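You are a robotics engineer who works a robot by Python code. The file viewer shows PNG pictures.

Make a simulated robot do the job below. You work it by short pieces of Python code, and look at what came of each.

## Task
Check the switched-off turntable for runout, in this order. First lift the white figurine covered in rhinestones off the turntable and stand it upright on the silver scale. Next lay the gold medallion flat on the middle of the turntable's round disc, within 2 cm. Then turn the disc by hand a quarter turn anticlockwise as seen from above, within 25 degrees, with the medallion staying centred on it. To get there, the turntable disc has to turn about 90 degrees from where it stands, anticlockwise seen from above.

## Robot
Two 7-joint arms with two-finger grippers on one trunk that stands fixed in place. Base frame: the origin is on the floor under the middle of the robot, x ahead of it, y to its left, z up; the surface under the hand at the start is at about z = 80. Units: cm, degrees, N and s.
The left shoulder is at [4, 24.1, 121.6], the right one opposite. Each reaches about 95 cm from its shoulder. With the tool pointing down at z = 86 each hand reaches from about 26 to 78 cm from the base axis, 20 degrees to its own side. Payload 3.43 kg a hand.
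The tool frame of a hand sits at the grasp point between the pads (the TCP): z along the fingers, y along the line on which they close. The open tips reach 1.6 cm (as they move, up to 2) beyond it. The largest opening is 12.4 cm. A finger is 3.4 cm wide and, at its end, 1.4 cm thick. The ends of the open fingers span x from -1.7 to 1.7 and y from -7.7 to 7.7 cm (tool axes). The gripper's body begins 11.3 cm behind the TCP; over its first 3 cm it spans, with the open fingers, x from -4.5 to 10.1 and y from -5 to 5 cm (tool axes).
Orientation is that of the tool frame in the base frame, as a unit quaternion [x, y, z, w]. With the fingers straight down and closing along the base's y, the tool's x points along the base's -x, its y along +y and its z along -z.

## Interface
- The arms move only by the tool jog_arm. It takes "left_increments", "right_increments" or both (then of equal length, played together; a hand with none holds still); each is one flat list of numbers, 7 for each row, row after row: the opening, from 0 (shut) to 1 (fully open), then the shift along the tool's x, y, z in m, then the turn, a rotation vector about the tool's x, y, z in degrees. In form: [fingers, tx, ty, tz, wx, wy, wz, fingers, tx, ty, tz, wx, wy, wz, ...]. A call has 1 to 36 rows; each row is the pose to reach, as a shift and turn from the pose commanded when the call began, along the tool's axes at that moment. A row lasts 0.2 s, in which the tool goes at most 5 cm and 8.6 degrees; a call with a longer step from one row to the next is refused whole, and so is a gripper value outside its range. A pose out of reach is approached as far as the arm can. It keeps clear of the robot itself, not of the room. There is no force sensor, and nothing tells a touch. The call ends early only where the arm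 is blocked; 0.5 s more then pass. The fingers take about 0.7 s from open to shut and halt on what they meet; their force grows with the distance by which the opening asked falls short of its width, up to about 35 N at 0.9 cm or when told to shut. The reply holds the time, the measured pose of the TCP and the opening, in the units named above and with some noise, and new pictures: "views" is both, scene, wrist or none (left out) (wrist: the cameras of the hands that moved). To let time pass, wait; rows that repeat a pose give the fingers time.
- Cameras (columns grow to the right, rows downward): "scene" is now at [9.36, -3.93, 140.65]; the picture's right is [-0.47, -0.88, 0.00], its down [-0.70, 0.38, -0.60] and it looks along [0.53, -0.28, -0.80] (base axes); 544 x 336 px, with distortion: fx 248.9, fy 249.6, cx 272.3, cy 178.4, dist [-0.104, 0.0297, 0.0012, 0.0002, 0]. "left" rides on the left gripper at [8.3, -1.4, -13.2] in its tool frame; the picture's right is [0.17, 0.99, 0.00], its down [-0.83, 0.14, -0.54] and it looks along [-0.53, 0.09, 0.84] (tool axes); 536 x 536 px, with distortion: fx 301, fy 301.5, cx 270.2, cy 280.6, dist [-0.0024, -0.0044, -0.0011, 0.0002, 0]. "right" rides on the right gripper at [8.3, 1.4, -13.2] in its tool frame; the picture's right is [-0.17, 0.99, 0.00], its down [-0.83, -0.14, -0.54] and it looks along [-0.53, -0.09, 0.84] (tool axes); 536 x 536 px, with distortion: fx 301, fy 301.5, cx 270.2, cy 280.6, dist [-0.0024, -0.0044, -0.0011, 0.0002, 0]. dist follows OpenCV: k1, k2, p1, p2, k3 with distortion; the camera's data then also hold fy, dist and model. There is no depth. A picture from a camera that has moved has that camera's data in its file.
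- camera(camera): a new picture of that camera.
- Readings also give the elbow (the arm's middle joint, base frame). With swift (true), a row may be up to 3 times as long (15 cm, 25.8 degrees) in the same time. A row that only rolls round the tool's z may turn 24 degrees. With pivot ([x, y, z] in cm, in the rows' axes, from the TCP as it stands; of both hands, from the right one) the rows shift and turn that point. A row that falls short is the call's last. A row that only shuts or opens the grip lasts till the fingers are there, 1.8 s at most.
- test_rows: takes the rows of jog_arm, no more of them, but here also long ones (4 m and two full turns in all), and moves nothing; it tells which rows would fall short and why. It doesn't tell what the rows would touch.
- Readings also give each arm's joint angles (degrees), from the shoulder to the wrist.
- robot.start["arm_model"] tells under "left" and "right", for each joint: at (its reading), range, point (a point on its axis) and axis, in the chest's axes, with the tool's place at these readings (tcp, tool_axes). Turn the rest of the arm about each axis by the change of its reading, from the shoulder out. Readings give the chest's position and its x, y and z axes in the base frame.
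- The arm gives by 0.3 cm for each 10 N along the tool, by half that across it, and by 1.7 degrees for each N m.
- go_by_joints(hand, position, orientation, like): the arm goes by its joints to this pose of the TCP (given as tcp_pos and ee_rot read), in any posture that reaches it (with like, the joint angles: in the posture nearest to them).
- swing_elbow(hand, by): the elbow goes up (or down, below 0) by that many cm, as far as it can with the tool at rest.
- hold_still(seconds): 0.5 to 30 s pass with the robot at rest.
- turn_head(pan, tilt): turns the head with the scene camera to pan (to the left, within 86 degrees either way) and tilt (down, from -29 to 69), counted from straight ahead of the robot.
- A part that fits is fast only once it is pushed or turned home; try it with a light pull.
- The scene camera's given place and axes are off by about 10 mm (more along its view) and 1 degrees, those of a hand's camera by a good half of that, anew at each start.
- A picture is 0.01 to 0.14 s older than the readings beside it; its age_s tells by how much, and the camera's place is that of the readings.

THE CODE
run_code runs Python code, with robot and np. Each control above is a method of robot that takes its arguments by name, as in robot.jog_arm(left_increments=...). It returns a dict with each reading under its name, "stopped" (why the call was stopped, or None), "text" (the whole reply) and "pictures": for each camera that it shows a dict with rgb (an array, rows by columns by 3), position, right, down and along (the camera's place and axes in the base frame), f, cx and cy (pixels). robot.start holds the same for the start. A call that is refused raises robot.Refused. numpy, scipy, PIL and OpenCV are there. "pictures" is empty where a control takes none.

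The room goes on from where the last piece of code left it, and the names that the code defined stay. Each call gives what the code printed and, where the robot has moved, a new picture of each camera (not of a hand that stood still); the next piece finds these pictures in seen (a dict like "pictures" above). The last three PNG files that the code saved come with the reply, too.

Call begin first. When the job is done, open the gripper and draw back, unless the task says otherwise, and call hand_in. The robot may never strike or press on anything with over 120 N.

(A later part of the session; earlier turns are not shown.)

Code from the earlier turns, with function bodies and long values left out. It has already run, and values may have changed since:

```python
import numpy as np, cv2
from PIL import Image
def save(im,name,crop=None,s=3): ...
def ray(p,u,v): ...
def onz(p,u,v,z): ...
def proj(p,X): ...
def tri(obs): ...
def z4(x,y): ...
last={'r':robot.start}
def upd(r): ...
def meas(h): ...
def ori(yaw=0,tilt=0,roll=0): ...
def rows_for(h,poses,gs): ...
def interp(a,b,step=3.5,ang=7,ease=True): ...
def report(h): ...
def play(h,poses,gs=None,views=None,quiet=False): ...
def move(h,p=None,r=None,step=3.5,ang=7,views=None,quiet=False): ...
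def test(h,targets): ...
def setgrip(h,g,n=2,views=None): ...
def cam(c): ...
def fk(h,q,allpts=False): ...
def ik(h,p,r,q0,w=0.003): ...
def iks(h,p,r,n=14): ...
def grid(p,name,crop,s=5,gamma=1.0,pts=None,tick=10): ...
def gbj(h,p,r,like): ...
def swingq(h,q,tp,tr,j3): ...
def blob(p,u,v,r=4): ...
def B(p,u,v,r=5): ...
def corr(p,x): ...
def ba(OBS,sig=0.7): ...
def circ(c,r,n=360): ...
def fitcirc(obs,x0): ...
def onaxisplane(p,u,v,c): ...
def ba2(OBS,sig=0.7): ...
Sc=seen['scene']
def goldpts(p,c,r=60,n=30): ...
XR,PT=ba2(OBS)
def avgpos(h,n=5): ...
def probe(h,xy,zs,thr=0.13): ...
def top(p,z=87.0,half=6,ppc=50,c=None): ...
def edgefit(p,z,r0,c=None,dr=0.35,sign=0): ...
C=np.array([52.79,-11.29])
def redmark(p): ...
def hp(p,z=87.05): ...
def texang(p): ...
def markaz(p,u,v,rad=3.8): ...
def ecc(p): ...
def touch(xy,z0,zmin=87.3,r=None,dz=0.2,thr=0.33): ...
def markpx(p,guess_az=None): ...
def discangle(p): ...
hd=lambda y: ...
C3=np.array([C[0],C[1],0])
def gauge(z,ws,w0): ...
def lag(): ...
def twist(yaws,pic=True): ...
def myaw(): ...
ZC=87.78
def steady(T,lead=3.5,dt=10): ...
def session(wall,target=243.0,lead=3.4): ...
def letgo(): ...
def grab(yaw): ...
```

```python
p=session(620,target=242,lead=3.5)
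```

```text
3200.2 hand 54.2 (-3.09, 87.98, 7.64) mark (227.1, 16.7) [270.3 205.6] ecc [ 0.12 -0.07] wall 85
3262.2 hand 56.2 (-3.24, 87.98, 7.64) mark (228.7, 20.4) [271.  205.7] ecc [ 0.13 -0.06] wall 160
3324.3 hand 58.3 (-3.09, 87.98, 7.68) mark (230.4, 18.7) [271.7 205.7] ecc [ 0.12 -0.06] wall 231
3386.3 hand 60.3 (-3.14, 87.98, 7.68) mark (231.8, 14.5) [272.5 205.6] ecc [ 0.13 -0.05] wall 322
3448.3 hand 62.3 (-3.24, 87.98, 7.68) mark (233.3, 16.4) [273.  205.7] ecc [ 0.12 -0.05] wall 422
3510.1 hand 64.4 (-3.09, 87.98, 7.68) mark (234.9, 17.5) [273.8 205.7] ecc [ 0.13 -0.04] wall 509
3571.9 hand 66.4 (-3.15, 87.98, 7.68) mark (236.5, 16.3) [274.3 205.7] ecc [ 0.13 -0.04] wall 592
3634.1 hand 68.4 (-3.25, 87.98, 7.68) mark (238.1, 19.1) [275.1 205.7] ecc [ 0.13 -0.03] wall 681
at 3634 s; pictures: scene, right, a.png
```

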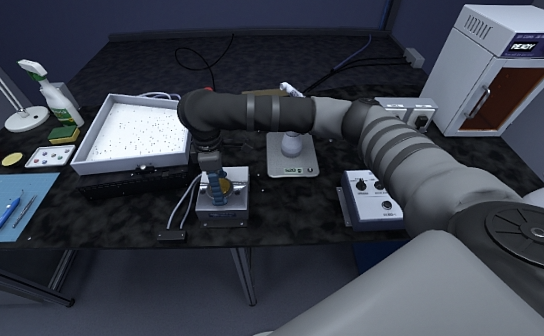

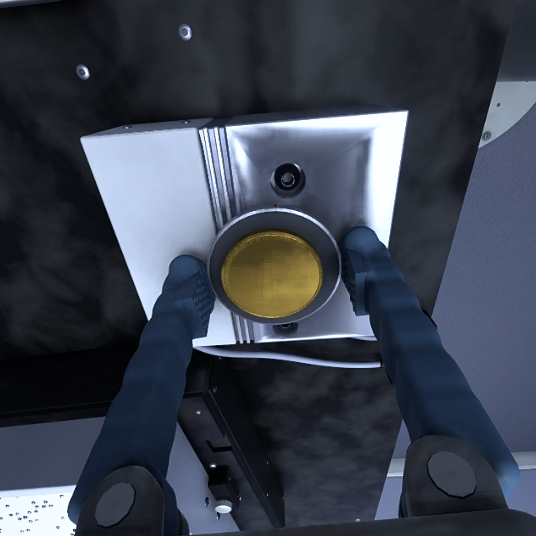

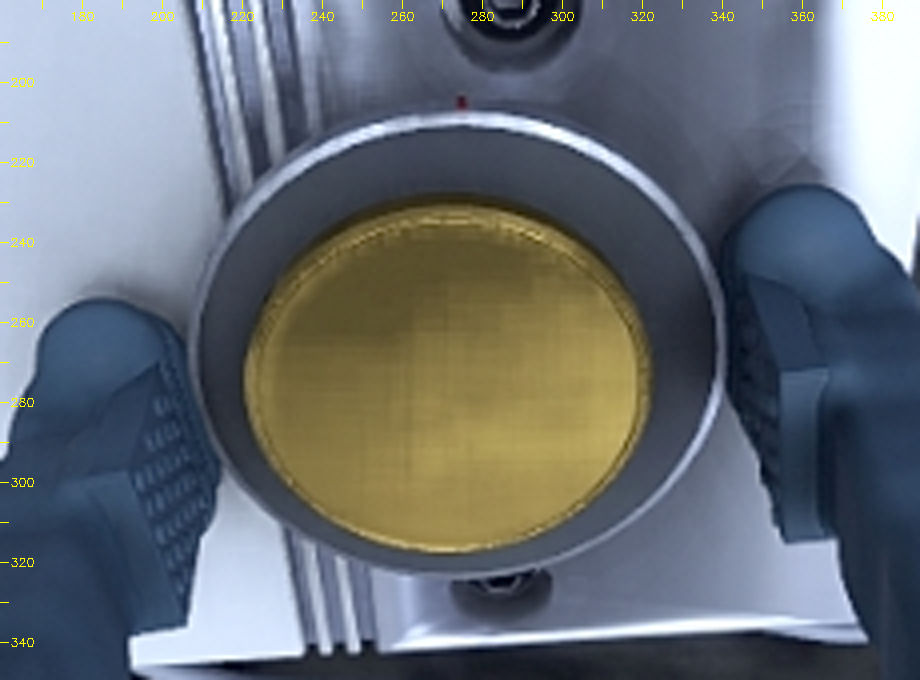

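```python
p=session(330,target=242,lead=3.5)
Rfin=letgo();print('released',discangle(Rfin),ecc(Rfin))
move('right',C3+[0,0,93],step=1,quiet=True)
setgrip('right',1.0,3)
r=move('right',C3+[0,0,93],ori(62,40),ang=5,views='both');Rlow=r['pictures']['right']
u,v,s=markpx(Rlow);print('low view mark',markaz(Rlow,u,v),s)
uv=proj(corr(Rlow,XR),[C[0],C[1],86.3])[0].astype(int)
grid(Rlow,'a.png',(uv[0]-90,uv[1]-65,uv[0]+90,uv[1]+55),6,0.8)
```

```text
3696.3 hand 70.6 (-3.09, 87.98, 7.68) mark (239.8, 17.7) [275.6 205.8] ecc [ 0.13 -0.03] wall 74
3758.3 hand 72.6 (-3.25, 87.98, 7.68) mark (241.4, 21.9) [276.1 205.7] ecc [ 0.13 -0.02] wall 163
3820.5 hand 74.7 (-3.09, 87.98, 7.68) mark (243.1, 20.2) [276.7 205.7] ecc [ 0.13 -0.02] wall 246
right pos [ 52.79 -11.3   87.84] err [ 0.   -0.01  0.06] rot err [0.   0.   0.07] open 8.53 J [69.1, 29.9, -75.9, 96.5, 111.6, -116.9, 28.0] elb [35.51, -39.71, 110.51] t 3823.0  
right pos [ 52.68 -11.24  90.43] err [-0.11  0.05  0.13] rot err [-0.09 -0.07 -0.  ] open 8.49 J [72.2, 30.2, -76.4, 97.4, 115.2, -118.4, 29.9] elb [35.9, -39.87, 112.17] t 3824.8  
released (242.9, 8.0) (array([ 52.79, -11.33,   3.74]), array([ 52.92, -11.37,   2.86]), array([ 0.13, -0.04]))
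right pos [ 52.86 -11.05  93.16] err [0.07 0.24 0.16] rot err [ 0.  0. -0.] open 12.4 J [75.7, 30.4, -77.0, 98.0, 119.4, -120.0, 31.7] elb [36.11, -39.93, 114.17] t 3827.2  
right pos [ 52.83 -11.31  93.18] err [ 0.04 -0.02  0.18] rot err [-0.15  0.21  0.01] open 12.4 J [45.7, 48.4, -50.2, 115.8, 93.2, -76.9, 13.4] elb [24.15, -49.87, 104.55] t 3829.8  
low view mark (np.float64(242.6), np.float64(86.42)) 24.31205192179317
at 3830 s; pictures: scene, right, a.png
```

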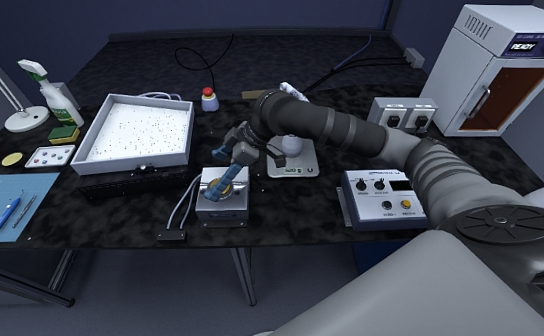

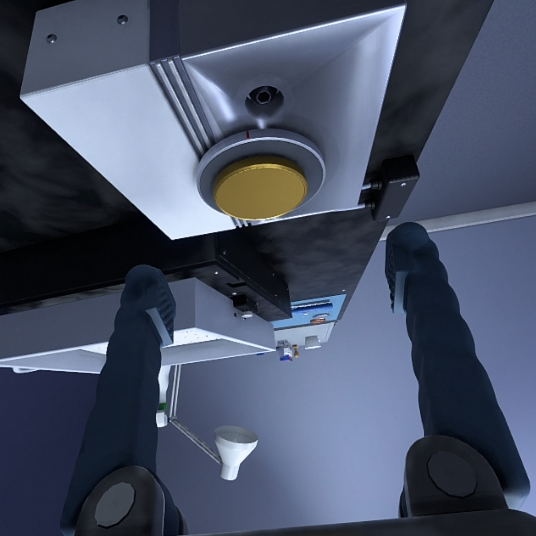

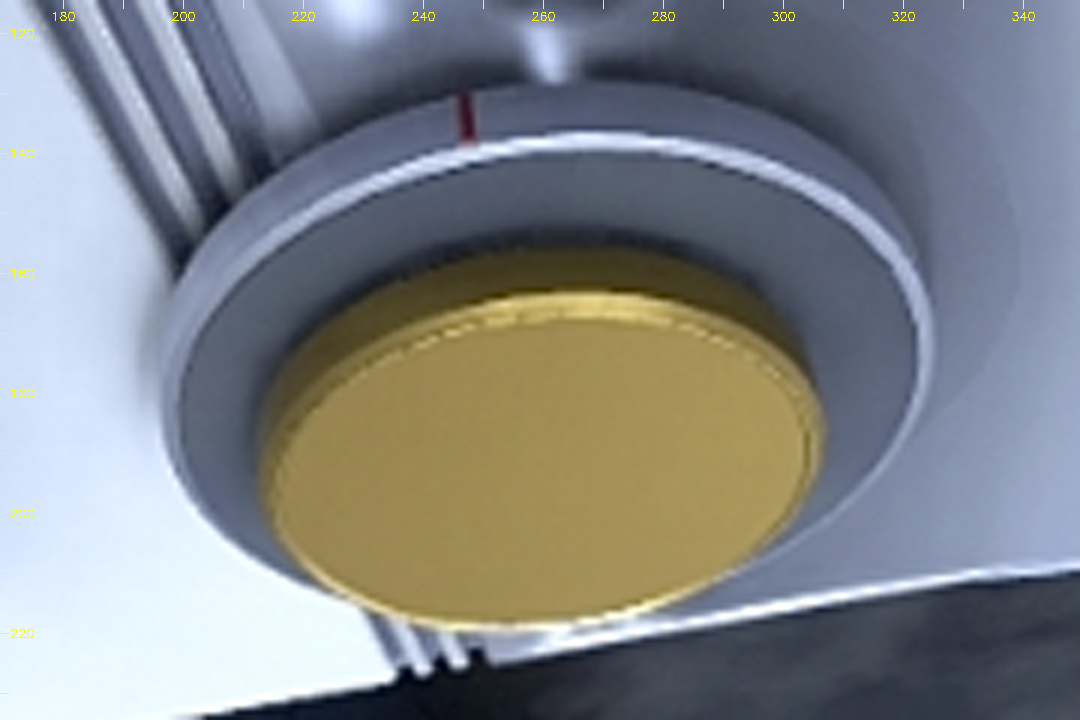

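```python
test('right',[(np.array([48,-14,106.]),ori(55,30)),(np.array([42,-30,118.]),ori(35,15))])
move('right',[48,-14,106.],ori(55,30),step=2.5,quiet=True)
r=move('right',[42,-30,118.],ori(35,15),step=2.5)
upd(robot.hold_still(seconds=3))
Sf=cam('scene');Rf2=cam('right')
Image.fromarray(np.concatenate([cv2.resize(Sc['rgb'],None,fx=2,fy=2),cv2.resize(Sf['rgb'],None,fx=2,fy=2)],0)).save('a.png')
save(Rf2['rgb'],'b.png',None,2)
```

```text
every row is in reach
right pos [ 41.95 -29.9  118.08] err [-0.05  0.1   0.08] rot err [ 0.19 -0.37  0.11] open 12.4 J [100.3, 68.8, -64.8, 121.7, 153.3, -128.8, 68.5] elb [19.32, -57.52, 125.67] t 3834.6
at 3838 s; pictures: scene, right, a.png, b.png
```

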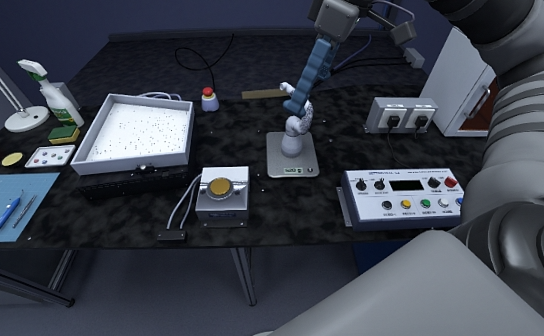

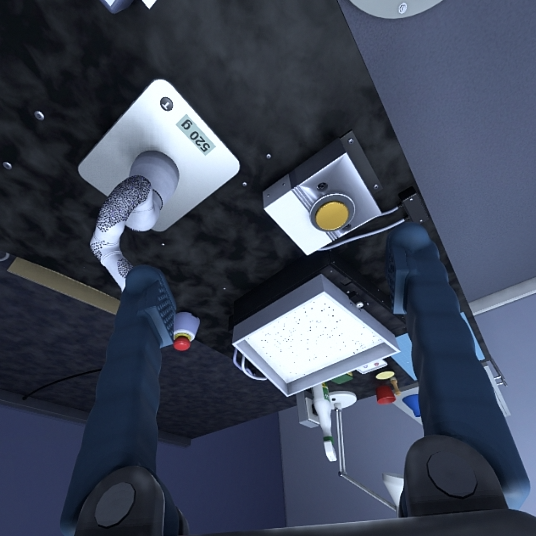

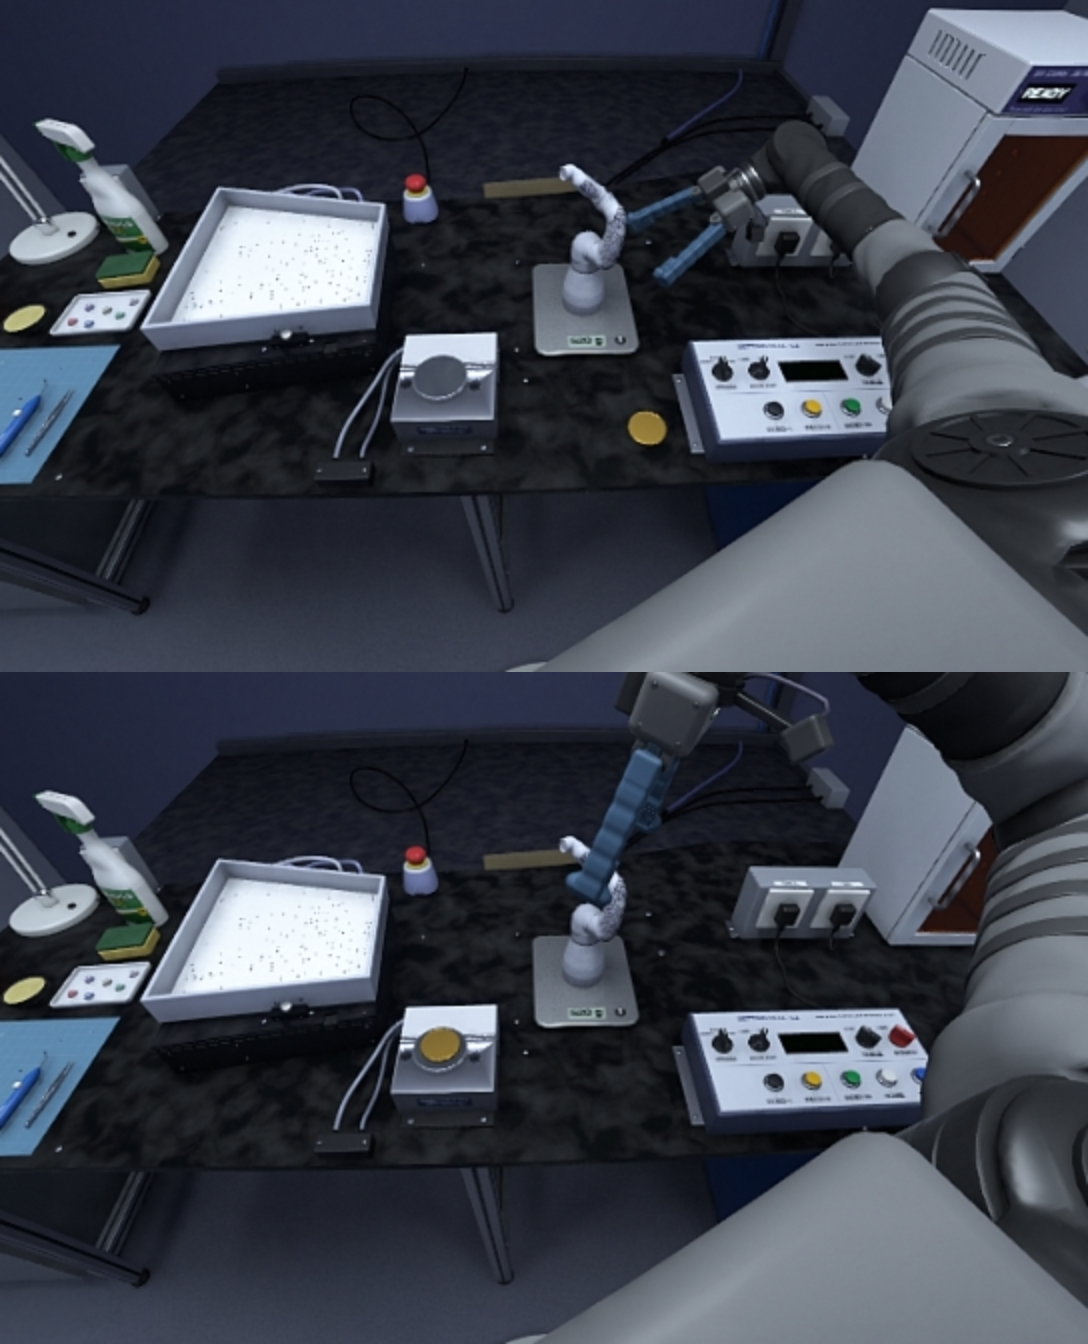

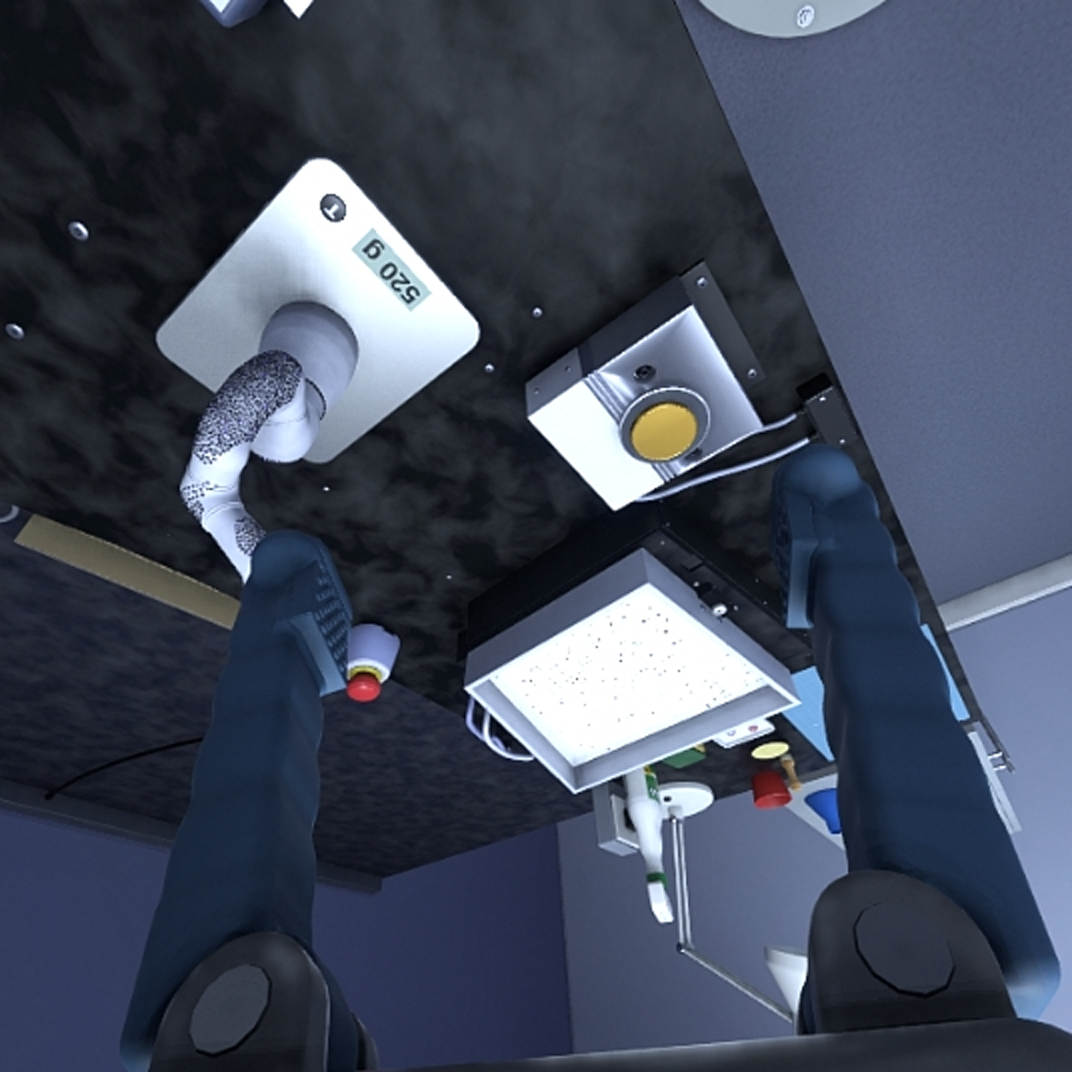

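Request:
hand_in()

```text
Handed in.
```

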